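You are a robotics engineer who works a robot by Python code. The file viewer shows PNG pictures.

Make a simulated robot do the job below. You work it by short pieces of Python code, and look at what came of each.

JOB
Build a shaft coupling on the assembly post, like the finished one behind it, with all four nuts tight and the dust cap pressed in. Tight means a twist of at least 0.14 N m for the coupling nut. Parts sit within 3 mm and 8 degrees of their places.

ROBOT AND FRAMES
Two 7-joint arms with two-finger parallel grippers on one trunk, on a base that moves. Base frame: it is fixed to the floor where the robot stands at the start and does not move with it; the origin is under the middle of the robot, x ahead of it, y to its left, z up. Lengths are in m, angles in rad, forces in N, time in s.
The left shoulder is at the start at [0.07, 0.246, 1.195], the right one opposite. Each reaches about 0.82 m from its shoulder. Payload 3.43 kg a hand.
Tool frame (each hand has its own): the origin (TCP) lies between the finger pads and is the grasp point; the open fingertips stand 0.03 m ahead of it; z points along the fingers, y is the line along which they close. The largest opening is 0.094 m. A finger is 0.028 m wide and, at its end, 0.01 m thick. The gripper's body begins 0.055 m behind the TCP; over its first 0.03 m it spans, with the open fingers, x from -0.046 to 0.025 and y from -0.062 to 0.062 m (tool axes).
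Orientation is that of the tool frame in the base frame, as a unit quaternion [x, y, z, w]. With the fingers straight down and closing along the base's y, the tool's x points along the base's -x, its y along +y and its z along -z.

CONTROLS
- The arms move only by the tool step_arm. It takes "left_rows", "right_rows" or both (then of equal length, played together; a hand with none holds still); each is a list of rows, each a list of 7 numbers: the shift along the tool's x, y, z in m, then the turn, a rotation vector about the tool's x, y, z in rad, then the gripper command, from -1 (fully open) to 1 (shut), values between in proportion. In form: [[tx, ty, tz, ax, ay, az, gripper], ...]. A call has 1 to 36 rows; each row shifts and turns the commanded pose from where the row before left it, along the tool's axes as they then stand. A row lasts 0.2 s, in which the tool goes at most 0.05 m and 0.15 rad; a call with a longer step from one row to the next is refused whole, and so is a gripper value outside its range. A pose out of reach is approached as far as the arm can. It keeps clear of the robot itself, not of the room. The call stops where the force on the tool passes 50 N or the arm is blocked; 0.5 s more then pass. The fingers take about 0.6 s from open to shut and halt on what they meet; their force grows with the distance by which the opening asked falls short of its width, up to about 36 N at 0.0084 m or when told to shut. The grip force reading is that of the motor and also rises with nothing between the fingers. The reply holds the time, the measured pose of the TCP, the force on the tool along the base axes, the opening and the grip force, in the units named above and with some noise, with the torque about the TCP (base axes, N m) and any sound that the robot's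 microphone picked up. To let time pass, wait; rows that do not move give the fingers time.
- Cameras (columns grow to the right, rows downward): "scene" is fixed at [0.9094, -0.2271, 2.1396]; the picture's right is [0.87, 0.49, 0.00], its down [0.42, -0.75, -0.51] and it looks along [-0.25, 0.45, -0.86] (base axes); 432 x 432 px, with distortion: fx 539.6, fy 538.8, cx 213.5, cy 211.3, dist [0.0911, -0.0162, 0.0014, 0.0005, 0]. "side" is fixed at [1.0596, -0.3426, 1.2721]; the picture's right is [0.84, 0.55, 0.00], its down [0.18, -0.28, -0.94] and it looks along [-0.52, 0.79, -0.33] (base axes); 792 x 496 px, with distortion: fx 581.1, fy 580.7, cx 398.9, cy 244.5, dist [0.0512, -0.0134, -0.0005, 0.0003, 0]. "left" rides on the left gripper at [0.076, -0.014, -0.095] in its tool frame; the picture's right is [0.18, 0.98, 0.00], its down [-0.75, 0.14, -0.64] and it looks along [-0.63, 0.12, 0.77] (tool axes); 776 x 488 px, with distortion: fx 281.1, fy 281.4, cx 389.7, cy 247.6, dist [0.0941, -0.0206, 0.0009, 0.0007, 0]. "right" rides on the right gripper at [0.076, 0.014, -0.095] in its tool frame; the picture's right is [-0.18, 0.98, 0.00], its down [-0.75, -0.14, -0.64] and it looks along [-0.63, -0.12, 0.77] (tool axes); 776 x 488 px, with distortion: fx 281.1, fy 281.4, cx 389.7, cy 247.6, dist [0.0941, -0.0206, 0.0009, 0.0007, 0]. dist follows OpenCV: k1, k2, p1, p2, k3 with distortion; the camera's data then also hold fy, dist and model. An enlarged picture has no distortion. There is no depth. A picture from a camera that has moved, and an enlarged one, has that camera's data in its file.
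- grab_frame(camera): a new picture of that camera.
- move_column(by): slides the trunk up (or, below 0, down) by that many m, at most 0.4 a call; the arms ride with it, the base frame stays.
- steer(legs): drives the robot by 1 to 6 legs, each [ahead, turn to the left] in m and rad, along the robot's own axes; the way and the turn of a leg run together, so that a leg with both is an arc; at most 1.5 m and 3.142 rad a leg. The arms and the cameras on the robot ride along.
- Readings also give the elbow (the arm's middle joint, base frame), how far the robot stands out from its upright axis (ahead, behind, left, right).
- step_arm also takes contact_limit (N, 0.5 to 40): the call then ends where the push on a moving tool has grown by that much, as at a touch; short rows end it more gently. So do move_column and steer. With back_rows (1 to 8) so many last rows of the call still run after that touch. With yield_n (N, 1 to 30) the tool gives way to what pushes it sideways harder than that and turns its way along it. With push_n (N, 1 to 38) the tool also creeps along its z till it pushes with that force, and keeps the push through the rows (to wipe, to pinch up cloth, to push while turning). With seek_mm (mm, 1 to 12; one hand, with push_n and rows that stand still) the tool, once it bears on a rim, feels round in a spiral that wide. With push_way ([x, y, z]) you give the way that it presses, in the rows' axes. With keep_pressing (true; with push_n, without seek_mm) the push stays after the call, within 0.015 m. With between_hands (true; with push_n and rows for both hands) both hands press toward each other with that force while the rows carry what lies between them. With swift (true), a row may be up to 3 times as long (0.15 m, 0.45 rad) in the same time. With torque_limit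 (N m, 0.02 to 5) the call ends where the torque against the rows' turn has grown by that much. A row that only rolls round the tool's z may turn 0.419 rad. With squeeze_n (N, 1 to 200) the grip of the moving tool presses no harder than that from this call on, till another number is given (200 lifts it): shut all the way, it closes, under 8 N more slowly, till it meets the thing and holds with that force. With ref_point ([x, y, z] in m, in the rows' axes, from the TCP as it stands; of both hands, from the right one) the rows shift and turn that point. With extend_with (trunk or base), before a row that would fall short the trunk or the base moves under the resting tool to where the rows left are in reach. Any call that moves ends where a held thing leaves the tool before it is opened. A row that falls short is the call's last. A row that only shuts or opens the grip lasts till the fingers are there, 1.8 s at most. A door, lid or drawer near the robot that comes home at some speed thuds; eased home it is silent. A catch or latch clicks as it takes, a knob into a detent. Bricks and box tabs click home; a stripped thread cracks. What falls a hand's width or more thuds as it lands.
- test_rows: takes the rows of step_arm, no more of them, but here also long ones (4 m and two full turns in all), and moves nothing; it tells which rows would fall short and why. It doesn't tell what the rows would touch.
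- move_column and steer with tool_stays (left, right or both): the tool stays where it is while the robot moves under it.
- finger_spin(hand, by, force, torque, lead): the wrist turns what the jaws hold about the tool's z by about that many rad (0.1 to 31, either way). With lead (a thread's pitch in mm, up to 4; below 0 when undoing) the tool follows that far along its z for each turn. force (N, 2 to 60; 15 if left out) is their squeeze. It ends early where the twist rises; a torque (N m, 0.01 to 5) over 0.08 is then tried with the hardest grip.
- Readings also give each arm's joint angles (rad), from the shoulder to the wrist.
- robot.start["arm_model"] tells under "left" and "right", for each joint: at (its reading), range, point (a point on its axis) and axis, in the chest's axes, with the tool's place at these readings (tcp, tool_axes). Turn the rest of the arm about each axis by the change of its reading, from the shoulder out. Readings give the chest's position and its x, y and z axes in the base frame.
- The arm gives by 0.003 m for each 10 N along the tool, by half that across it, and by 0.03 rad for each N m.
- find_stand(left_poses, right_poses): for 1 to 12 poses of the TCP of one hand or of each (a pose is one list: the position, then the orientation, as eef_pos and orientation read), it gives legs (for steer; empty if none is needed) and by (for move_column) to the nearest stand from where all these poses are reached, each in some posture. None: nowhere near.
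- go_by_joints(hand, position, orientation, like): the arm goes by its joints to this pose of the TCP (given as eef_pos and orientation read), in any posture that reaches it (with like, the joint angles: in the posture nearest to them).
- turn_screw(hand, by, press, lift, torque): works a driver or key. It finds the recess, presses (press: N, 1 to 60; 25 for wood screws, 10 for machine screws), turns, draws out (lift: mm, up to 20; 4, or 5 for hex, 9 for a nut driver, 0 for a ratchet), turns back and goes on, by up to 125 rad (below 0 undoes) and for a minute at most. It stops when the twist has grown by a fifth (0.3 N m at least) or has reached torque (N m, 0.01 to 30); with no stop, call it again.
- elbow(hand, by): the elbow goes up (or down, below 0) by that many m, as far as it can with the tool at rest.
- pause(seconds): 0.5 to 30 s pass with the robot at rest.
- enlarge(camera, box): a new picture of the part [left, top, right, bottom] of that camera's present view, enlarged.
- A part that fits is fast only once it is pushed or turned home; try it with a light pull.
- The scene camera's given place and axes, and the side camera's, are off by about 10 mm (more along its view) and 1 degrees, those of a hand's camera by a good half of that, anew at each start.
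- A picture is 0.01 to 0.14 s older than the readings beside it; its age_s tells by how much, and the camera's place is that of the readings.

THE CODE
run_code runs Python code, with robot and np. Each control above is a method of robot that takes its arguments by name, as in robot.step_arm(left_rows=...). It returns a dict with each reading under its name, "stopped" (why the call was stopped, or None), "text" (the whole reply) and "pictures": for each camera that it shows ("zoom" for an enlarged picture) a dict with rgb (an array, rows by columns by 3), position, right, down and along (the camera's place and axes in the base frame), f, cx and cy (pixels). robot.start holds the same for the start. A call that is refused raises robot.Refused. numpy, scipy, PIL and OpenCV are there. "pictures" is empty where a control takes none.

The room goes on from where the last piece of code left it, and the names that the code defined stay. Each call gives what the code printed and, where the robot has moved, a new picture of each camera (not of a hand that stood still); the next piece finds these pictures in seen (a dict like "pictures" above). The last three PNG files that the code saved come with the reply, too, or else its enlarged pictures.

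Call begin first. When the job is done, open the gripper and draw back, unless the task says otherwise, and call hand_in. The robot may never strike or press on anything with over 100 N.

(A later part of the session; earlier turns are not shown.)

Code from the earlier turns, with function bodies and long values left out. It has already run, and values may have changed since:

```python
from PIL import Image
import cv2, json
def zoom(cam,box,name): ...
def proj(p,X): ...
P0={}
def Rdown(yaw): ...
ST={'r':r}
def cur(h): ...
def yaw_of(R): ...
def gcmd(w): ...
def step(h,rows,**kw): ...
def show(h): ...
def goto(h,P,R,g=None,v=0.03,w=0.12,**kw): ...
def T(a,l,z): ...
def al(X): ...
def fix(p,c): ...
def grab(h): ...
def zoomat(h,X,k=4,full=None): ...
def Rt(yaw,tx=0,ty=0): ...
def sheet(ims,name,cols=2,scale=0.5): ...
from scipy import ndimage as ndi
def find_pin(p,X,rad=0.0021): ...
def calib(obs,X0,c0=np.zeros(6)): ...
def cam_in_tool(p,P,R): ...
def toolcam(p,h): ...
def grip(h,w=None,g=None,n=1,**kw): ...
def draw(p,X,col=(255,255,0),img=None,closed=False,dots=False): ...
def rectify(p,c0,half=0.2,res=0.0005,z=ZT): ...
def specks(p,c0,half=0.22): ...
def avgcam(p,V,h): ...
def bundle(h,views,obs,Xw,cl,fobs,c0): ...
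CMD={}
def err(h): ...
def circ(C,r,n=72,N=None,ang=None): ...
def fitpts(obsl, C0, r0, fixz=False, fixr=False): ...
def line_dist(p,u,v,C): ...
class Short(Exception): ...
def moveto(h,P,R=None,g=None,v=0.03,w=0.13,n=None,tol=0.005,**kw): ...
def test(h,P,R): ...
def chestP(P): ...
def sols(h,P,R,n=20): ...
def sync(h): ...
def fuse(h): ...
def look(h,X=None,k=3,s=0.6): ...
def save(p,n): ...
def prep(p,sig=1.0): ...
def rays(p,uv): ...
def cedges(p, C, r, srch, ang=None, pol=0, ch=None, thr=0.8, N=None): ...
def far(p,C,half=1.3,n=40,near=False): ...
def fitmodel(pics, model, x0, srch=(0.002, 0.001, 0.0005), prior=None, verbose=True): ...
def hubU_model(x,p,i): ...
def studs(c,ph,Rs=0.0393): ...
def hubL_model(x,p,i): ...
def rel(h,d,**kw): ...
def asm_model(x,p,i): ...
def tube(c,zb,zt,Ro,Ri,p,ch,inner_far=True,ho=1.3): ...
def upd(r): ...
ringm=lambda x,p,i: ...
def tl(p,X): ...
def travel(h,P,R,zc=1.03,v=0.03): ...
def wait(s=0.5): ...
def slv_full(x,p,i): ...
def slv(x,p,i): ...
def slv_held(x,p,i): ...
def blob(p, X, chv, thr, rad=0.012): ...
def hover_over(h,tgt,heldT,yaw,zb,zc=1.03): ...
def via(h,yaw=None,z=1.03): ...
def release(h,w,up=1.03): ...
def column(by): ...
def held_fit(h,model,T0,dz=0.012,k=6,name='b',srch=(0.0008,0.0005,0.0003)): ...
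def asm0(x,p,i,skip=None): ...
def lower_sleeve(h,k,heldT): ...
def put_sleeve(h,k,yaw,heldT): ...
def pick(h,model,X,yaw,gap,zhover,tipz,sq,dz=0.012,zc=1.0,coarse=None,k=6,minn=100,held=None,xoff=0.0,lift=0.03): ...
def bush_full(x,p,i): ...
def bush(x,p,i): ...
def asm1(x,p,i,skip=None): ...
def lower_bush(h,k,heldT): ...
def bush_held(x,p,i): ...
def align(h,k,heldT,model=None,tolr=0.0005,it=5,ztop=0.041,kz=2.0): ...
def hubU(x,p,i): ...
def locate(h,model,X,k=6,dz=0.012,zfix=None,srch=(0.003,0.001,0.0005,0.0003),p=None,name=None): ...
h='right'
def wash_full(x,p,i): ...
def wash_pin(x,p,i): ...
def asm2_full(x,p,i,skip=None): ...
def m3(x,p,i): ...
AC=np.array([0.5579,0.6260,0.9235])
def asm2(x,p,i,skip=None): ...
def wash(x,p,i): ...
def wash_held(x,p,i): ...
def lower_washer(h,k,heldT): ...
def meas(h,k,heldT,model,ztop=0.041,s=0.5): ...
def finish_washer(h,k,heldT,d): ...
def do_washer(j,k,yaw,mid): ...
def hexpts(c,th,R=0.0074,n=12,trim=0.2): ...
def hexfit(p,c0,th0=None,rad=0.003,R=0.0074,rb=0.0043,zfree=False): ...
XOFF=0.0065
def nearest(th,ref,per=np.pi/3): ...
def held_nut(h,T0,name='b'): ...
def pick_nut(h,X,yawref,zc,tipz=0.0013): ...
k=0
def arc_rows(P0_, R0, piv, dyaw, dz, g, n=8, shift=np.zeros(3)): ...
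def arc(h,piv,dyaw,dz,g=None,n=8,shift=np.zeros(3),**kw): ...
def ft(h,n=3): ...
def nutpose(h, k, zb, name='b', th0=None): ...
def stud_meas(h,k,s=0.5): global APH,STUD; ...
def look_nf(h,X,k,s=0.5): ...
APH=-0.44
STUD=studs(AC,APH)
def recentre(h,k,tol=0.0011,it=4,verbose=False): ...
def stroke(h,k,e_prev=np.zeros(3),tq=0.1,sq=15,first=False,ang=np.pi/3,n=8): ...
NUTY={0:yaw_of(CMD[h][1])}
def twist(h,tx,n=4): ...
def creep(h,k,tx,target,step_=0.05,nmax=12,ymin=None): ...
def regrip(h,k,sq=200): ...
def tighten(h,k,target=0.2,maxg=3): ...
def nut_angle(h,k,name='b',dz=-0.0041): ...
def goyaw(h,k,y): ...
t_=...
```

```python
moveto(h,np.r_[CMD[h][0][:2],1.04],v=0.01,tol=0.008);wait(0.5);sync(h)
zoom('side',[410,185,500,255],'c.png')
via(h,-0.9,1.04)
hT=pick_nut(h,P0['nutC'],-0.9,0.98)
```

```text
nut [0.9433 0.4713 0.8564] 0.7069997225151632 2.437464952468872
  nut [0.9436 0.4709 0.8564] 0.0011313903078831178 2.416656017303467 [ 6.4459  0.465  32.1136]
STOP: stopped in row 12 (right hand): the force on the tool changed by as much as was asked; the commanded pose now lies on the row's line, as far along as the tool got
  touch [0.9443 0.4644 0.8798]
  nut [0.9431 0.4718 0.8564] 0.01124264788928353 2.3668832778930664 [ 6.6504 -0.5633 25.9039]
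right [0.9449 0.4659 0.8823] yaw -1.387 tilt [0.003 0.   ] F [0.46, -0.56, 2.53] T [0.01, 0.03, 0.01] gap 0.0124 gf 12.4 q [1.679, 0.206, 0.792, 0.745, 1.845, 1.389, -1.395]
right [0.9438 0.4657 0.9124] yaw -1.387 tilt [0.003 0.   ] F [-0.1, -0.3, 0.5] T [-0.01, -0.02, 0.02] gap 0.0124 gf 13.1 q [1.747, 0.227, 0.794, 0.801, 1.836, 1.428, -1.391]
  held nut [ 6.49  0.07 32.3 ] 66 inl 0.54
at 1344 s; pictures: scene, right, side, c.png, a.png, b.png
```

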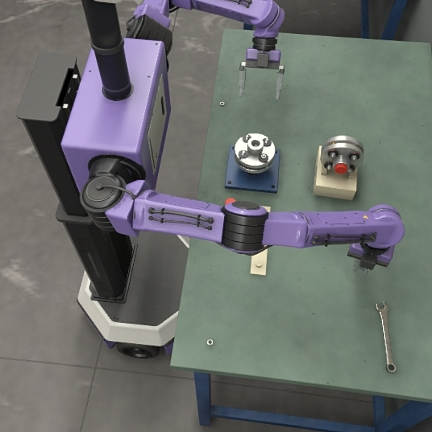

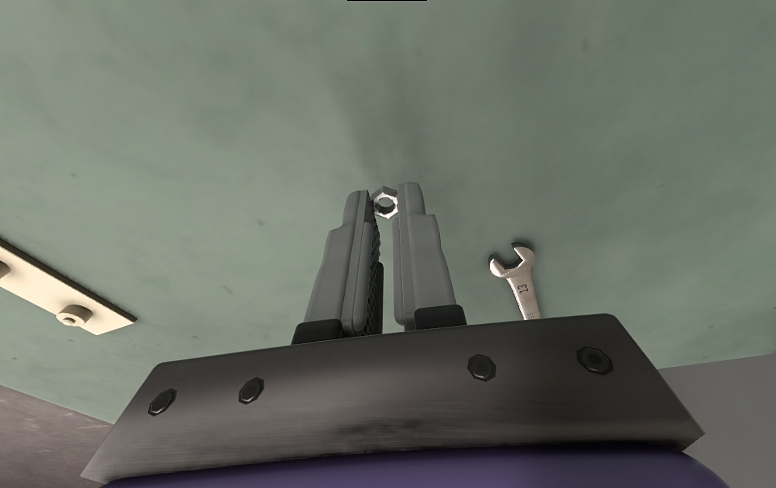

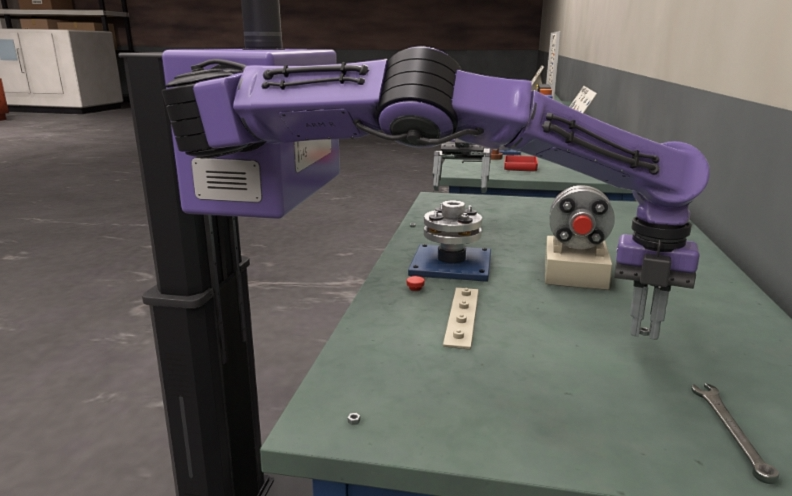

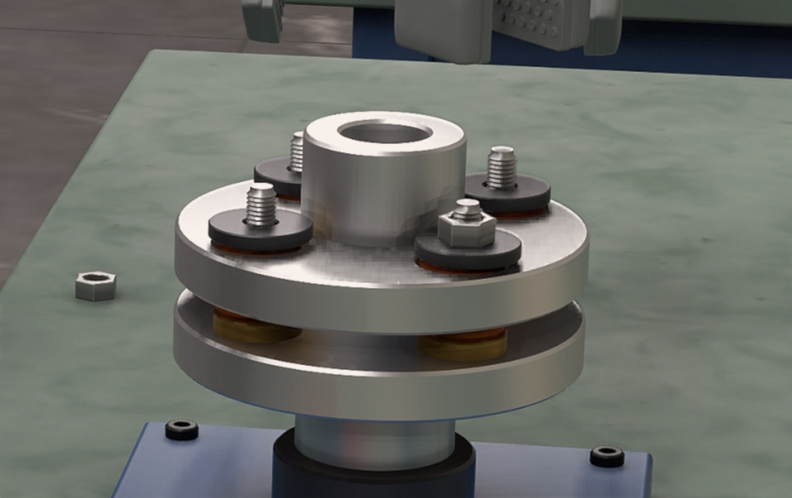

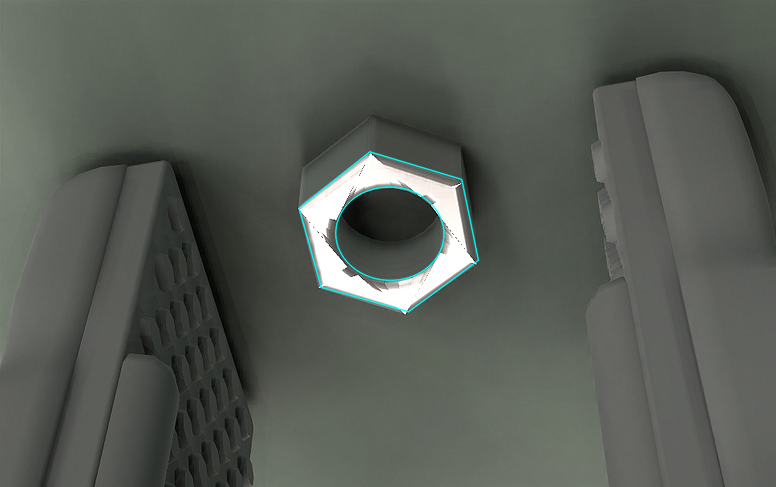

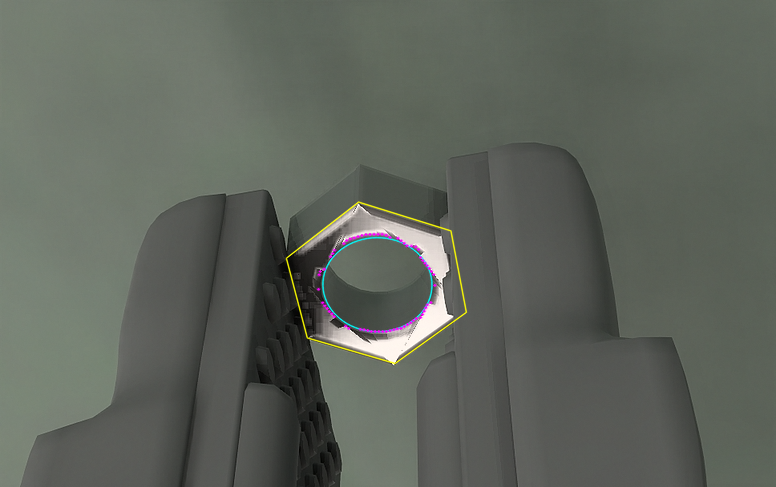

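```python
def start_nut(h,k,hT,y0):
    global APH,STUD
    hover_over(h,STUD[k],hT,y0,0.9645+0.004,zc=1.04)
    t_,xa,inf=stud_meas(h,k);APH=xa[3];STUD=studs(AC,APH)
    d=align(h,k,hT,model=asm2,tolr=0.0004,it=6)
    for tr in range(3):
        Pk=CMD[h][0].copy()
        r=moveto(h,Pk+[0,0,d[2]-0.008],v=0.0008,contact_limit=2.5);wait(0.5);show(h)
        d=meas(h,k,hT,asm2)
        if d[2]>0.0030:break
        rel(h,np.r_[d[:2],0],n=2)
    else: raise Exception('nut not on')
    rel(h,np.r_[d[:2]*0.5,-0.0007],n=1);print('push',ft(h,1))
    NUTY[k]=yaw_of(CMD[h][1]);P,R=CMD[h]
    r=arc(h,P+R.apply(hT),-np.pi/3,-0.0002,torque_limit=0.15);print('turned',ft(h,1))
    d=meas(h,k,hT,asm2)
    rel(h,[0,0,0.002],n=2);print('pull',ft(h,2));rel(h,[0,0,-0.0012],n=2)
    save(zoomat(h,STUD[k]+[0,0,0.043],6),'b')
moveto(h,T(0.93,0.04,0.99));via(h,-2.2,1.04)
k=2;start_nut(h,k,hT,APH-np.pi+np.pi/6)
pL=zoomat('left',STUD[k]+[0,0,0.04],6);save(np.ascontiguousarray(pL['rgb'][::-1,::-1]),'c')
```

```text
asm [ 0.558   0.6255  0.9235 -0.4894] n 275 inl 0.91 d mm [ 0.22 -0.8  -3.59]
  asm [ 0.5584  0.6262  0.9236 -0.4888] n 276 inl 0.90 d mm [ 0.07 -0.12 -4.1 ]
STOP: stopped in row 12 (right hand): the force on the tool changed by as much as was asked; the commanded pose now lies on the row's line, as far along as the tool got
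right [0.5175 0.6439 0.9941] yaw -3.112 tilt [-0.006  0.002] F [-0.06, -0.44, 0.42] T [-0.02, 0.01, 0.03] gap 0.0124 gf 12.5 q [2.299, -0.232, 1.08, 1.663, 2.058, 1.164, 1.503]
  asm [ 0.5574  0.6259  0.9248 -0.4875] n 268 inl 0.93 d mm [-0.37  0.22  4.03]
push (array([ 0.38, -0.89,  0.62]), array([-0.01, -0.01,  0.  ]))
turned (array([ 0.47, -3.31,  0.37]), array([-0.11, -0.03, -0.02]))
  asm [ 0.5582  0.6257  0.9237 -0.4884] n 340 inl 0.92 d mm [-0.06  0.46  3.96]
pull (array([ 0.165, -1.2  , -4.915]), array([-0.01,  0.  , -0.01]))
at 1368 s; pictures: scene, right, side, a.png, b.png, c.png
```

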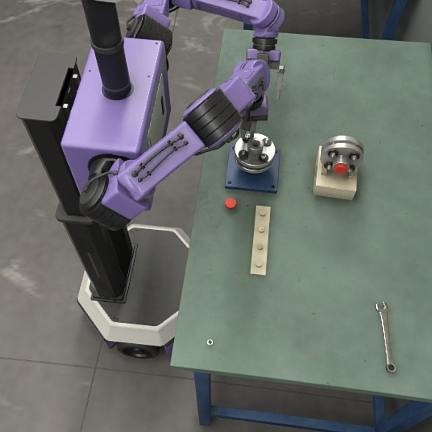

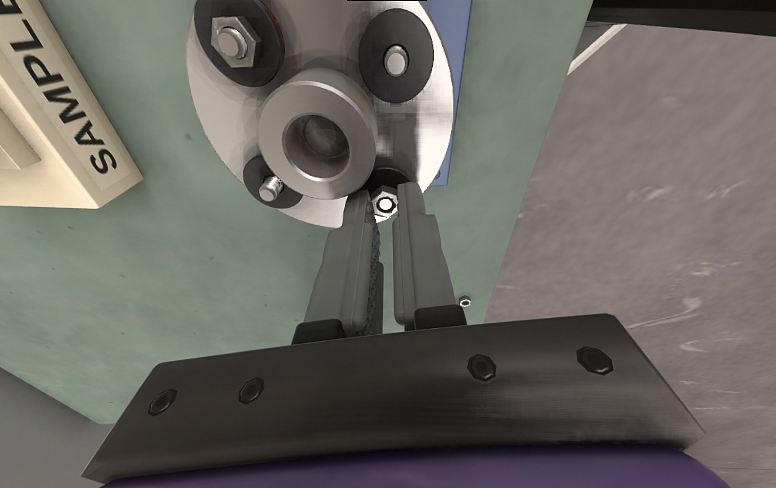

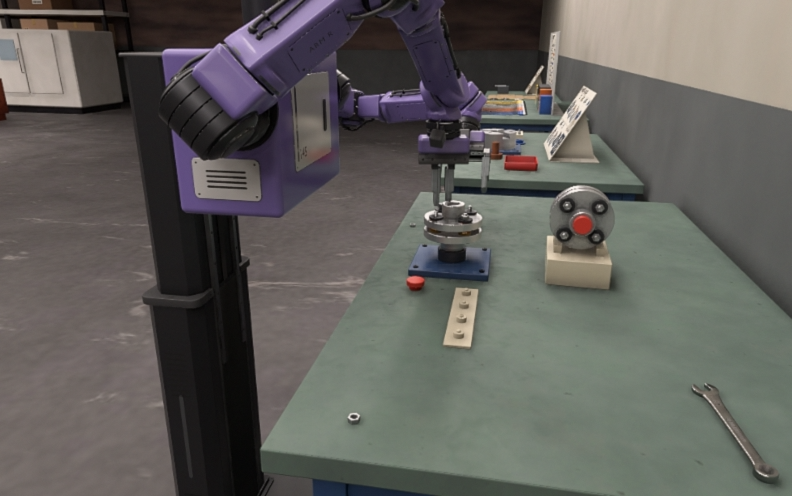

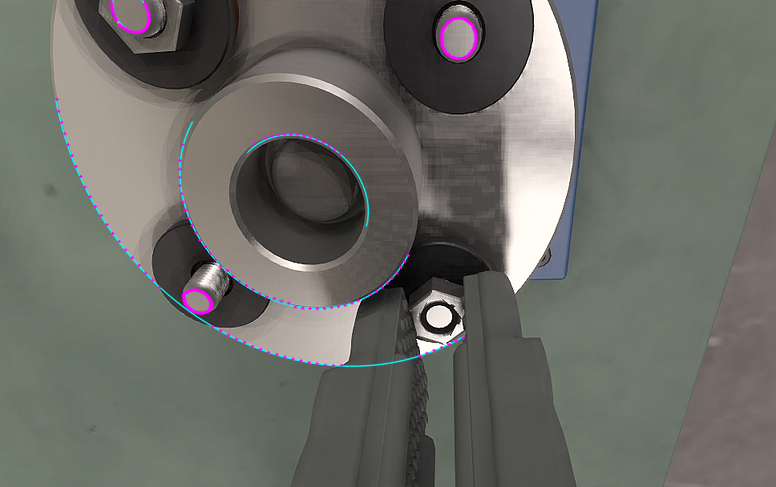

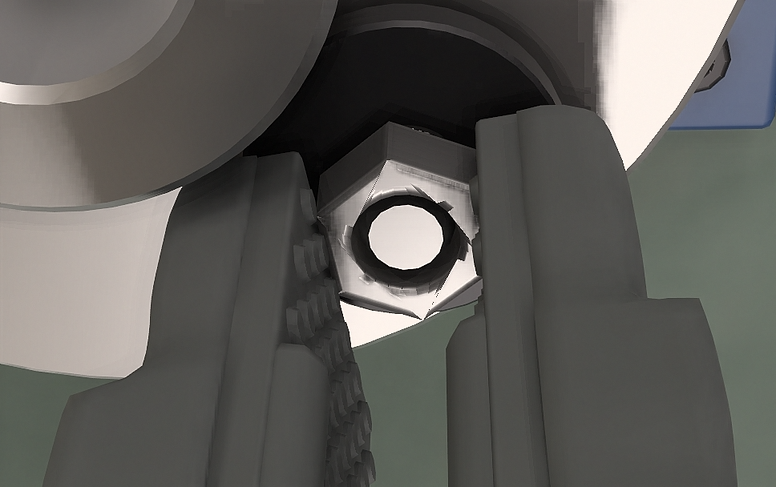

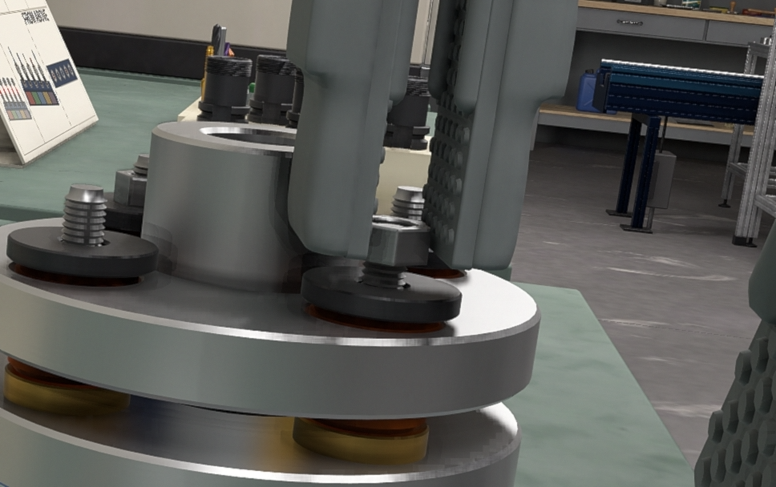

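```python
def stroke(h,k,e_prev=np.zeros(3),tq=0.12,sq=15,ang=np.pi/3,n=8):
    grip(h,0.0215)
    P,R=CMD[h];y_t=NUTY[k];dy=(y_t-yaw_of(R)+np.pi)%(2*np.pi)-np.pi
    arc(h,P+R.apply([XOFF,0,0]),dy,0.0003,shift=Rdown(y_t).apply(e_prev)*0.6,n=max(2,int(np.ceil(abs(dy)/0.135))))
    t_,e=recentre(h,k)
    P,R=CMD[h];Pm=cur(h)[0];CMD[h]=(P+0.3*(Pm-P),R)
    grip(h,g=1,squeeze_n=sq);gap=ST['r'][h+'_finger_gap']
    P,R=CMD[h]
    r=arc(h,P+R.apply([t_[0],0,0]),-ang,-0.0003,torque_limit=tq,n=n)
    print('[ph %.2f g %.1f/%.1f F %.0f Tz %.2f]'%(APH,gap*1000,r[h+'_finger_gap']*1000,np.linalg.norm(r[h+'_force']),r[h+'_wrist_torque'][2]),end=' ')
    return r,e
def rundown(h,k,nmax=30):
    e=np.zeros(3)
    for i in range(nmax):
        r,e=stroke(h,k,e)
        if r['stopped']:break
    print('strokes',i+1);goyaw(h,k,APH+k*np.pi/2);return nut_angle(h,k,dz=-0.0025)
rundown(h,k)
pL=zoomat('left',STUD[k]+[0,0,0.04],6);save(np.ascontiguousarray(pL['rgb'][::-1,::-1]),'c')
```

```text
[ph -0.49 g 12.4/12.4 F 1 Tz 0.02] [ph -0.49 g 12.6/12.6 F 2 Tz 0.02] [ph -0.49 g 12.6/12.6 F 3 Tz 0.03] [ph -0.48 g 12.5/12.5 F 1 Tz 0.00] [ph -0.48 g 12.3/12.3 F 2 Tz 0.03] [ph -0.48 g 12.5/12.5 F 2 Tz 0.05] [ph -0.48 g 12.6/12.6 F 3 Tz 0.02] [ph -0.49 g 12.6/12.6 F 1 Tz 0.05] [ph -0.49 g 12.7/12.7 F 2 Tz -0.02] [ph -0.49 g 12.7/12.7 F 1 Tz 0.01] [ph -0.49 g 12.6/12.6 F 3 Tz 0.03] [ph -0.49 g 12.5/12.5 F 1 Tz 0.01] [ph -0.49 g 12.7/12.7 F 3 Tz 0.00] [ph -0.49 g 12.5/12.5 F 2 Tz 0.03] [ph -0.49 g 12.6/12.6 F 2 Tz -0.01] [ph -0.49 g 12.7/12.7 F 2 Tz 0.02] [ph -0.49 g 12.7/12.7 F 3 Tz 0.02] [ph -0.49 g 12.5/12.5 F 2 Tz 0.05] [ph -0.49 g 13.0/13.0 F 1 Tz 0.03] [ph -0.49 g 12.6/12.6 F 1 Tz 0.03] [ph -0.49 g 12.5/12.5 F 2 Tz -0.01] [ph -0.49 g 12.7/12.7 F 2 Tz 0.05] STOP: stopped in row 6 (right hand): the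 torque grew by the amount asked; the commanded pose is now the measured one
[ph -0.49 g 12.7/12.7 F 1 Tz -0.06] strokes 23
  nut top dz -4.00 mm, angle 0.602, to hub 0.045, ph -0.490 score 1.75
at 1542 s; pictures: scene, right, side, a.png, b.png, c.png
```

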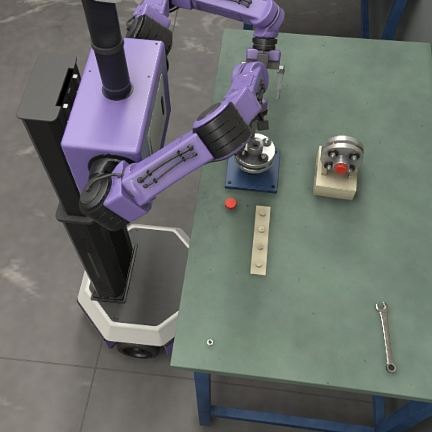

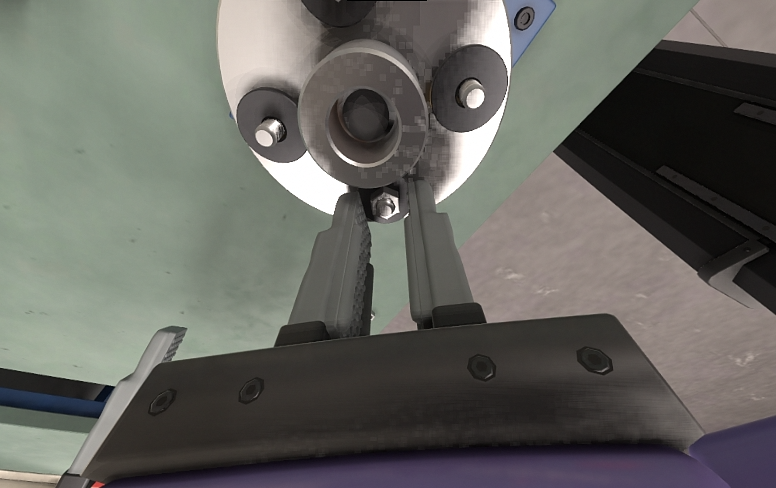

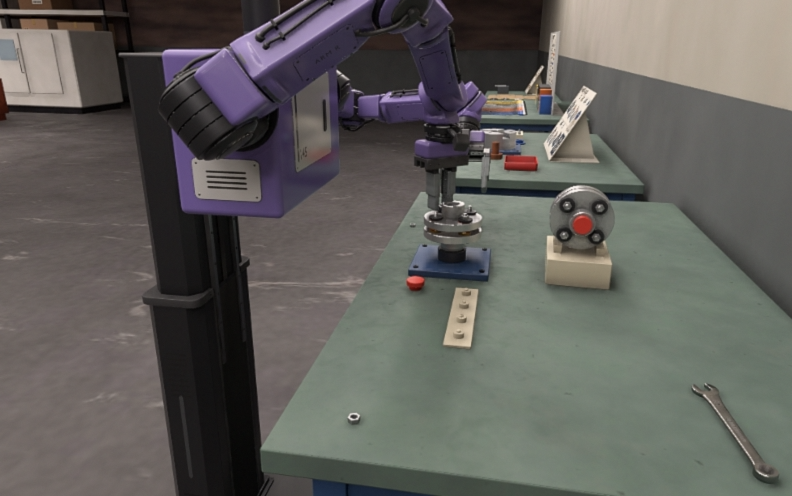

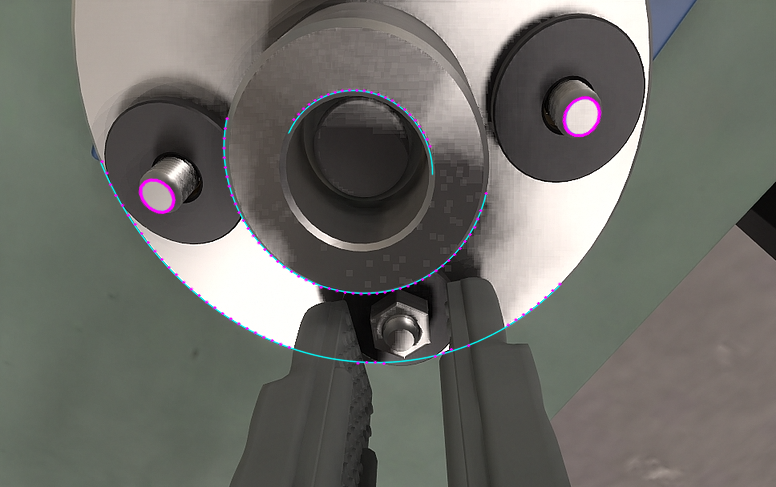

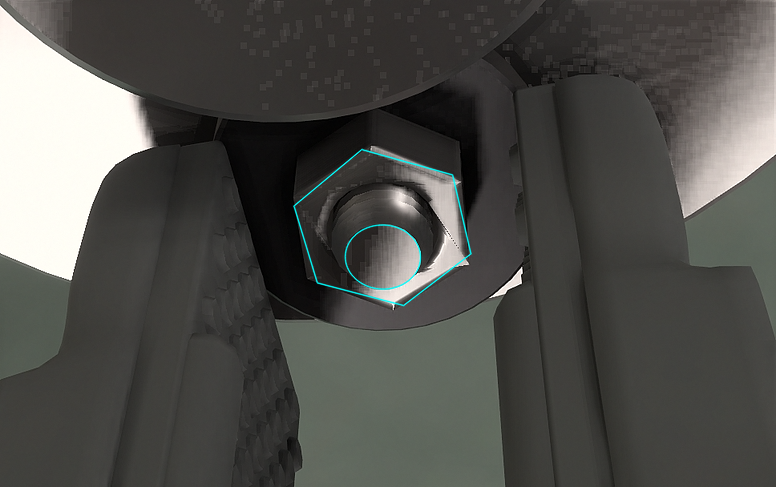

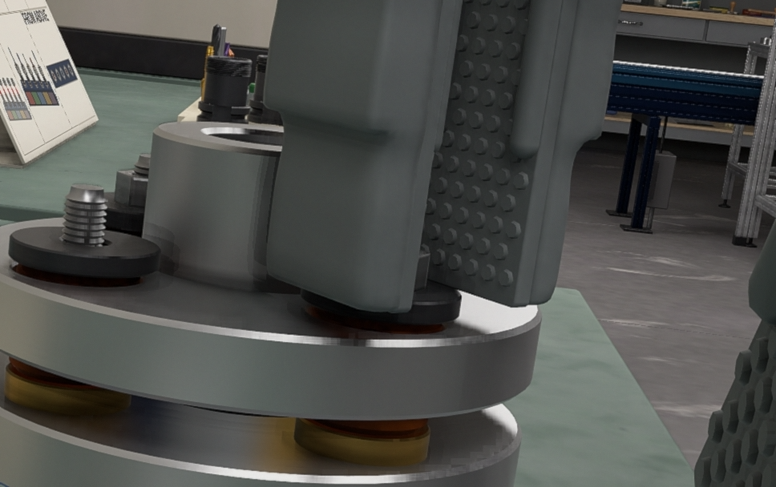

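```python
def wrap(a):return (a+np.pi)%(2*np.pi)-np.pi
def final(h,k,th,lim=0.3,maxg=8):
    good=0
    for g_ in range(maxg):
        cen=APH+k*np.pi/2;y=nearest(th,cen+0.11)
        t_=goyaw(h,k,y);grip(h,g=1,squeeze_n=200);wait(0.5);g0=ST['r'][h+'_finger_gap'];P,R=CMD[h]
        ang=min(wrap(y-(cen-0.62)),np.pi/3)
        r=arc(h,P+R.apply([t_[0],0,0]),-ang,-ang*0.0002,n=max(3,int(np.ceil(ang/0.08))),torque_limit=lim)
        y1=yaw_of(cur(h)[1]);turned=wrap(y-y1)
        print('grip at %.2f gap %.1f: asked %.2f turned %.2f gap %.1f'%(wrap(y-cen),g0*1000,ang,turned,r[h+'_finger_gap']*1000),'stop' if r['stopped'] else 'free','ph %.3f'%APH,r[h+'_wrist_torque'])
        th=y1
        if r[h+'_finger_gap']>0.0128 or g0>0.0128:
            goyaw(h,k,cen);th=nut_angle(h,k,dz=-0.0036)[0]
        if r['stopped'] and turned<0.15:good+=1
        else:good=0
        if good>=2:break
    goyaw(h,k,APH+k*np.pi/2);nut_angle(h,k,dz=-0.0036);return good>=2
print(final(h,k,0.50))
```

```text
grip at -0.06 gap 12.3: asked 0.56 turned 0.55 gap 12.3 free ph -0.489 [-0.08, 0.02, -0.03]
STOP: stopped in row 13 (right hand): the torque grew by the amount asked; the commanded pose is now the measured one
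grip at 0.43 gap 12.2: asked 1.05 turned 0.92 gap 12.3 stop ph -0.489 [-0.01, 0.0, 0.08]
grip at 0.56 gap 12.1: asked 1.05 turned 1.05 gap 13.8 free ph -0.489 [0.03, -0.02, 0.0]
  nut top dz -4.50 mm, angle 0.812, to hub 0.255, ph -0.490 score 1.85
STOP: stopped in row 3 (right hand): the torque grew by the amount asked; the commanded pose is now the measured one
grip at 0.25 gap 12.0: asked 0.87 turned 0.07 gap 12.2 stop ph -0.490 [-0.01, 0.05, 0.0]
grip at 0.18 gap 12.0: asked 0.80 turned 0.80 gap 13.2 free ph -0.491 [-0.02, -0.04, 0.0]
  nut top dz -4.50 mm, angle 0.707, to hub 0.150, ph -0.490 score 1.82
STOP: stopped in row 3 (right hand): the torque grew by the amount asked; the commanded pose is now the measured one
grip at 0.15 gap 12.5: asked 0.77 turned 0.06 gap 12.5 stop ph -0.490 [-0.03, 0.0, 0.02]
grip at 0.09 gap 12.2: asked 0.71 turned 0.70 gap 13.4 free ph -0.489 [0.01, 0.0, 0.02]
  nut top dz -4.50 mm, angle 0.654, to hub 0.098, ph -0.491 score 1.82
STOP: stopped in row 4 (right hand): the torque grew by the amount asked; the commanded pose is now the measured one
grip at 0.10 gap 12.0: asked 0.72 turned 0.10 gap 12.3 stop ph -0.490 [0.01, -0.01, 0.0]
  nut top dz -4.50 mm, angle 0.628, to hub 0.071, ph -0.490 score 1.87
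False
at 1604 s; pictures: scene, side, a.png, b.png
```

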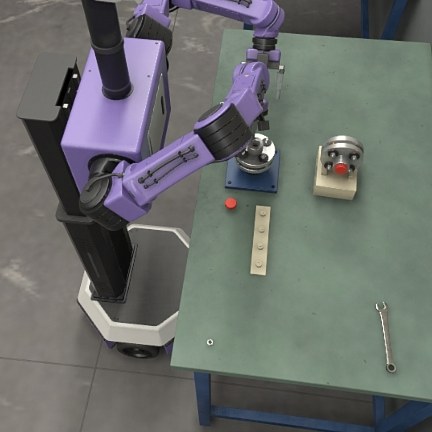

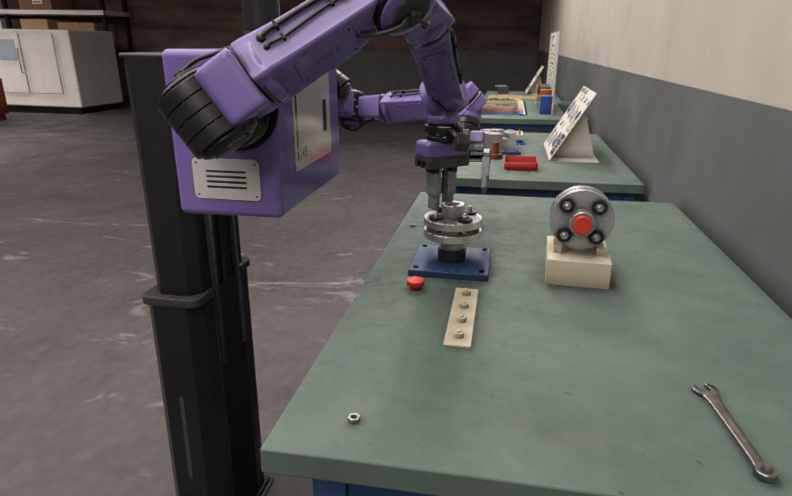

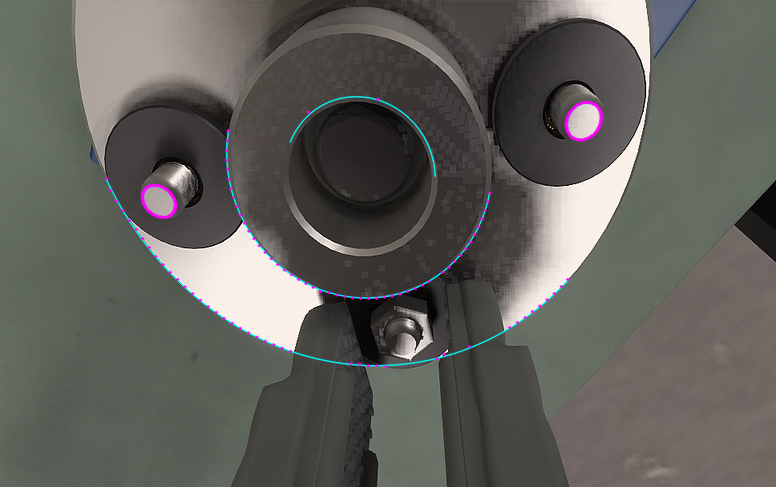

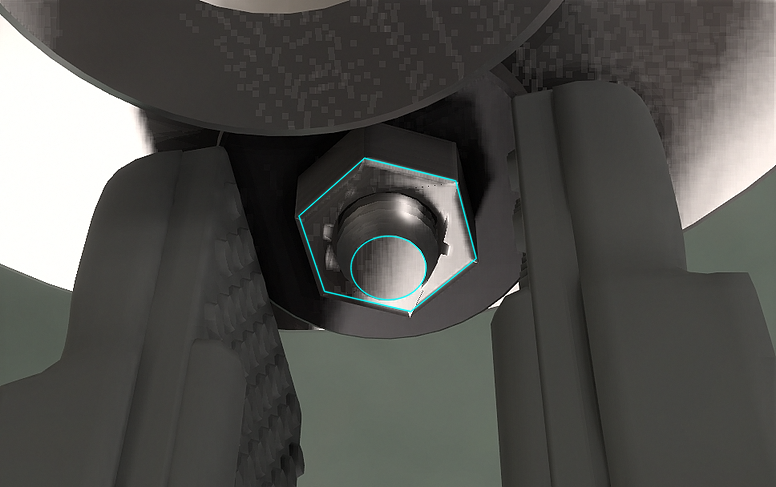

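```python
moveto(h,np.r_[CMD[h][0][:2],1.04],v=0.01,tol=0.008);wait(0.5);sync(h)
pL=zoomat('left',AC+[0,0,0.03],4.5);save(np.ascontiguousarray(pL['rgb'][::-1,::-1]),'c')
via(h,-2.0,1.04);moveto(h,T(0.79,-0.02,0.98),-1.2)
column(0.08)
moveto(h,T(0.77,-0.08,0.94),-1.0)
hT=pick_nut(h,P0['nutA'],-1.0,0.93)
```

```text
err mm [-0.1 -0.5 -0.5] rot mrad [-1. -3.  0.]
err mm [-0.1 -0.4  0.5] rot mrad [ 0. -1. -2.]
[-0.834, 0.006]
  nut [0.7014 0.118  0.8564] 0.6861355076501038 2.3896944522857666
  nut [0.7007 0.1183 0.8564] 0.28419760433617647 2.230996608734131 [ 6.6052  0.0687 31.6506]
STOP: stopped in row 12 (right hand): the force on the tool changed by as much as was asked; the commanded pose now lies on the row's line, as far along as the tool got
  touch [0.7018 0.1113 0.8799]
  nut [0.7017 0.1178 0.8564] -0.1627846311844019 2.4295241832733154 [ 5.9977  1.405  25.573 ]
right [0.7033 0.1117 0.8817] yaw -1.122 tilt [-0.001 -0.002] F [-0.33, -0.35, 0.1] T [0.02, 0.03, 0.0] gap 0.0127 gf 11.8 q [2.581, 0.918, -0.429, 2.171, 1.429, 0.468, -1.073]
right [0.7026 0.1111 0.9113] yaw -1.122 tilt [ 0.002 -0.004] F [0.4, -0.2, 1.3] T [0.0, 0.02, 0.0] gap 0.0127 gf 12.7 q [2.723, 0.864, -0.506, 2.231, 1.548, 0.492, -1.185]
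  held nut [ 8.78  0.54 25.4 ] 74 inl 0.70
at 1635 s; pictures: scene, right, left, side, c.png, a.png, b.png
```

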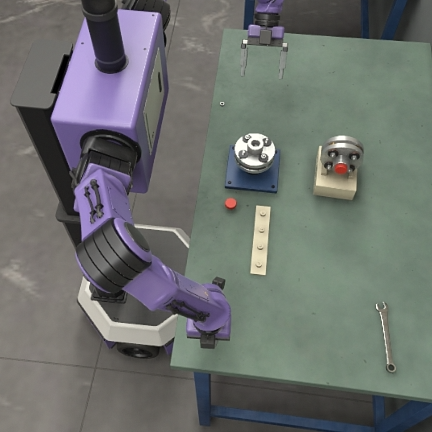

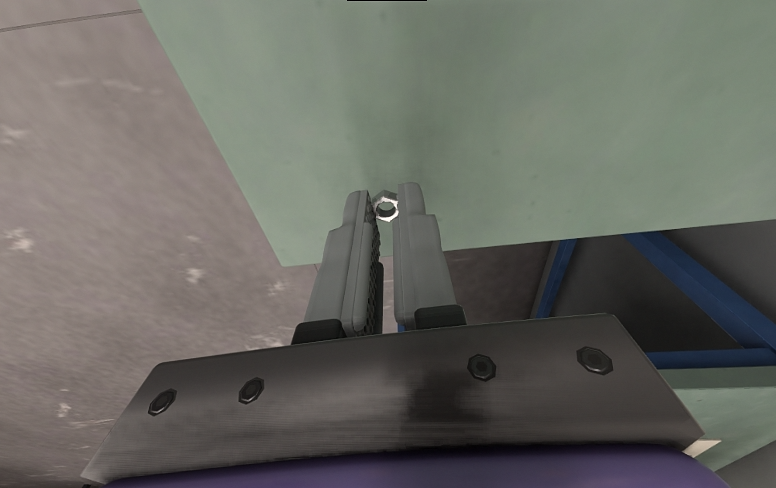

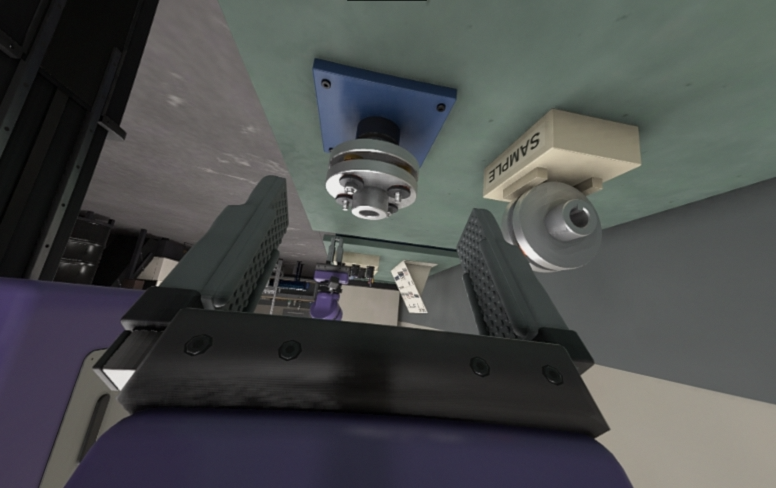

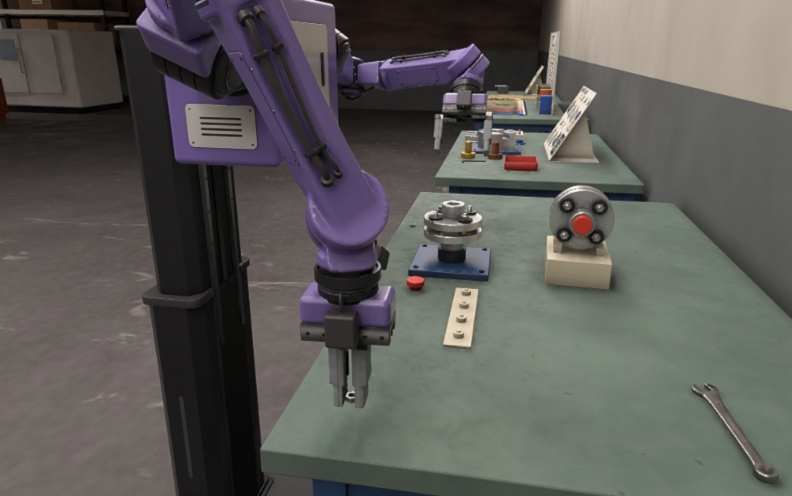

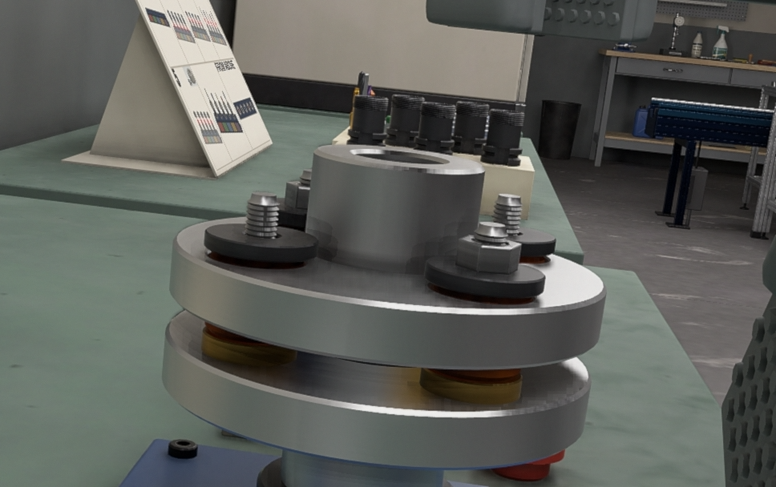

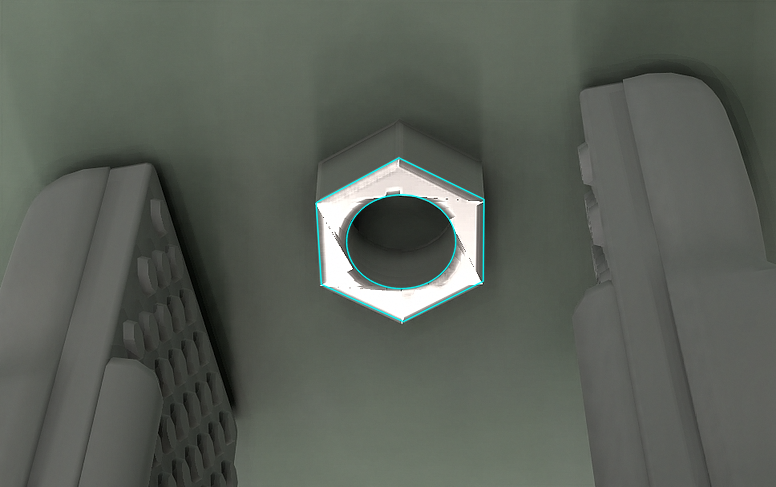

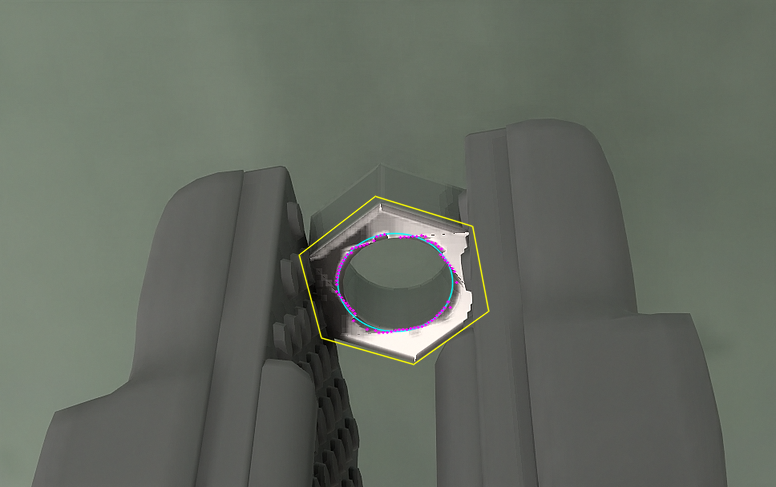

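```python
def held_nut(h,T0,name='b'):
    P,R=CMD[h];p=look(h,P+R.apply(T0),6)
    top=p['tcp']+p['Rtool'].apply(np.array(T0)-[0,0,0.0064])
    x,inf=fitmodel([p],lambda x,p,i:[dict(C=np.r_[x[:2],top[2]],r=x[2],pol=1)],[*top[:2],0.0044],srch=(0.001,0.0005,0.0003),verbose=False)
    X=np.r_[x[:2],top[2]];Th=tl(p,X)+[0,0,0.0064];img=inf['ims'][0];draw(p,hexpts(X,yaw_of(p['Rtool']),0.0075)[1],(255,255,0),img);save(img,name)
    print('  held nut',(Th*1000).round(2),'r %.2f'%(x[2]*1000),inf['n'],'inl %.2f'%inf['inl']);assert abs(Th[1])<0.0006
    return Th
hT=held_nut(h,[0.006,0,0.0320]);Image.open('b.png').save('c.png')
moveto(h,T(0.77,-0.06,0.95));moveto(h,T(0.79,0.0,1.0));via(h,-1.5,1.04)
column(-0.06)
moveto(h,np.r_[CMD[h][0][:2],1.04])
k=3;start_nut(h,k,hT,APH-np.pi/2+np.pi/6)
```

```text
held nut [ 4.74 -0.25 32.  ] r 4.56 77 inl 0.73
err mm [-0.6  0.2  0.6] rot mrad [-1. -1.  0.]
err mm [0.3 0.6 0. ] rot mrad [ 1.  1. -1.]
[-0.773, 0.067]
  asm [ 0.5575  0.6256  0.9237 -0.4896] n 259 inl 0.89 d mm [-0.31 -0.65 -4.7 ]
  asm [ 0.5576  0.626   0.9231 -0.4902] n 268 inl 0.88 d mm [-0.5   1.35 -4.22]
  asm [ 0.5573  0.626   0.9232 -0.4891] n 260 inl 0.89 d mm [ 0.06  0.14 -4.38]
STOP: stopped in row 15 (right hand): the force on the tool changed by as much as was asked; the commanded pose now lies on the row's line, as far along as the tool got
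right [0.5391 0.5867 0.993 ] yaw -1.537 tilt [0. 0.] F [0.61, 0.87, 0.4] T [0.03, -0.02, 0.0] gap 0.0127 gf 12.7 q [2.398, -0.134, 0.965, 1.89, 2.142, 0.972, -0.052]
  asm [ 0.5573  0.626   0.9243 -0.4863] n 257 inl 0.88 d mm [ 0.04 -0.35  4.51]
push (array([2.3 , 0.81, 0.59]), array([ 0.  , -0.04, -0.01]))
turned (array([1.65, 1.96, 0.48]), array([ 0.  , -0.07,  0.01]))
  asm [ 0.5571  0.6263  0.9239 -0.49  ] n 361 inl 0.90 d mm [-0.36 -0.25  4.66]
pull (array([ 2.26,  1.64, -4.62]), array([ 0.04, -0.05,  0.  ]))
at 1674 s; pictures: scene, right, left, side, c.png, a.png, b.png
```

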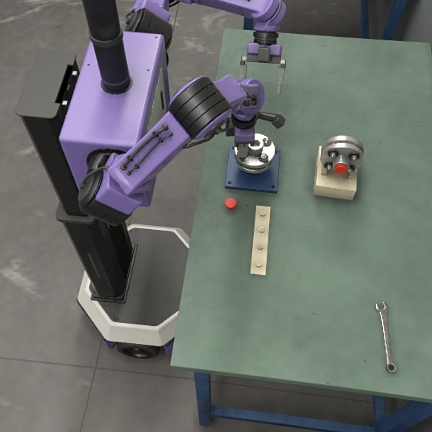

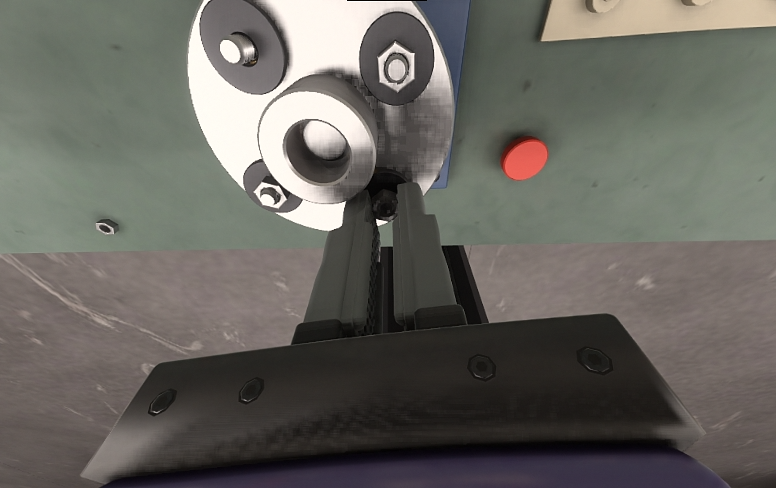

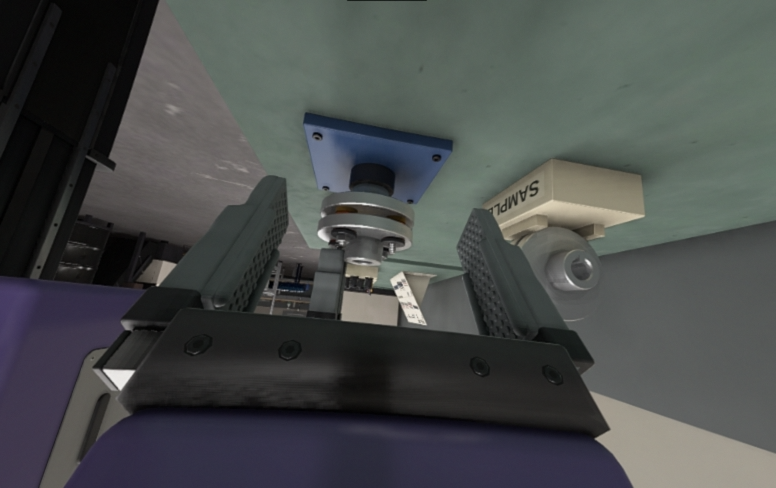

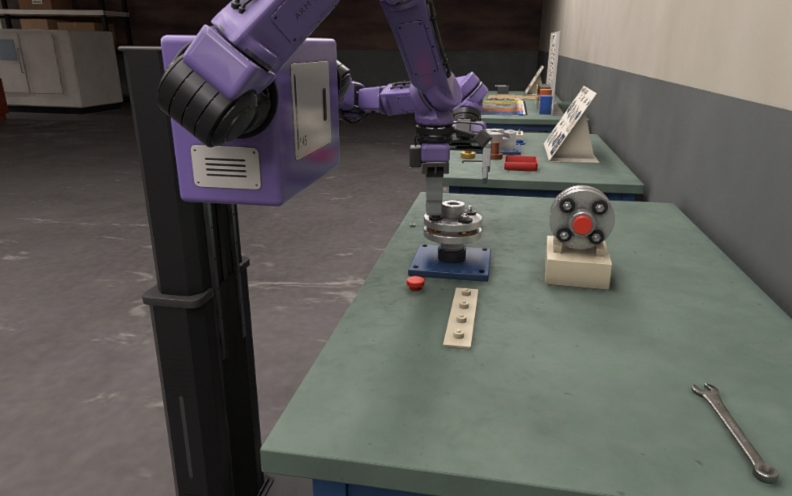

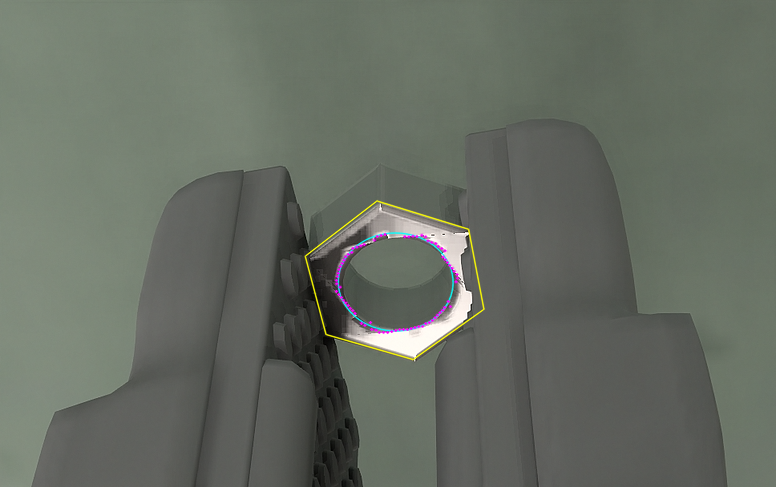

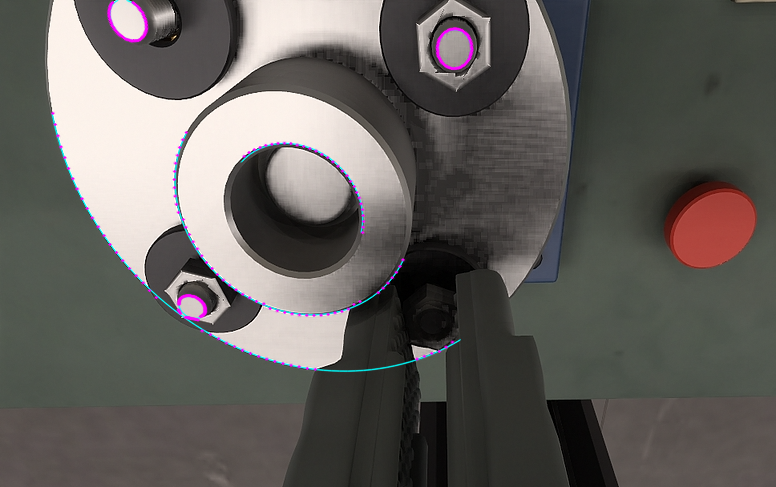

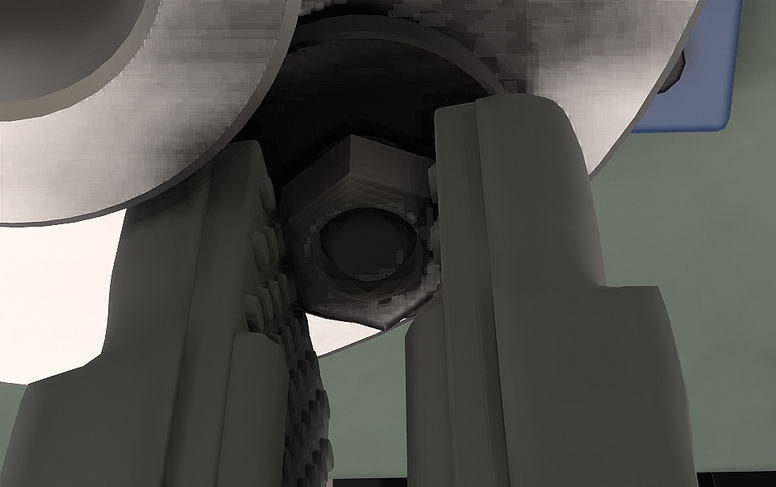

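```python
def rundown(h,k,nmax=30):
    e=np.zeros(3)
    for i in range(nmax):
        r,e=stroke(h,k,e)
        if r['stopped']:break
    y=yaw_of(cur(h)[1]);print('strokes',i+1,'flats at',y%(np.pi/3));goyaw(h,k,APH+k*np.pi/2);nut_angle(h,k,dz=-0.003);return y
yf=rundown(h,k)
zoom('side',[415,195,465,235],'c.png')
```

```text
[ph -0.49 g 12.8/12.7 F 2 Tz -0.04] [ph -0.49 g 12.4/12.4 F 4 Tz -0.03] [ph -0.49 g 12.6/12.6 F 1 Tz -0.01] [ph -0.49 g 12.5/12.5 F 1 Tz 0.02] [ph -0.49 g 12.5/12.5 F 2 Tz -0.03] [ph -0.49 g 12.4/12.4 F 2 Tz 0.03] [ph -0.49 g 12.7/12.7 F 3 Tz 0.01] [ph -0.49 g 12.5/12.5 F 2 Tz 0.01] [ph -0.49 g 12.8/12.8 F 1 Tz 0.02] [ph -0.49 g 12.6/12.7 F 2 Tz 0.03] [ph -0.49 g 12.7/12.7 F 2 Tz 0.00] [ph -0.48 g 12.8/12.7 F 1 Tz 0.01] [ph -0.48 g 12.7/12.7 F 1 Tz 0.04] [ph -0.49 g 12.5/12.5 F 2 Tz 0.05] [ph -0.49 g 12.4/12.4 F 2 Tz 0.05] [ph -0.49 g 12.7/12.7 F 6 Tz 0.01] [ph -0.46 g 12.7/12.6 F 2 Tz -0.01] [ph -0.46 g 12.8/12.8 F 2 Tz 0.03] [ph -0.47 g 12.7/12.7 F 1 Tz -0.01] [ph -0.48 g 12.4/12.4 F 1 Tz 0.03] [ph -0.48 g 12.4/12.3 F 2 Tz 0.04] [ph -0.48 g 12.2/12.2 F 1 Tz 0.03] STOP: stopped in row 7 (right hand): the torque grew by the amount asked; the commanded pose is now the measured one
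[ph -0.48 g 12.6/12.6 F 1 Tz -0.08] strokes 23 flats at 0.8360376613216516
  nut top dz -4.30 mm, angle 0.838, to hub 0.271, ph -0.480 score 1.93
at 1845 s; pictures: scene, right, side, a.png, b.png, c.png
```

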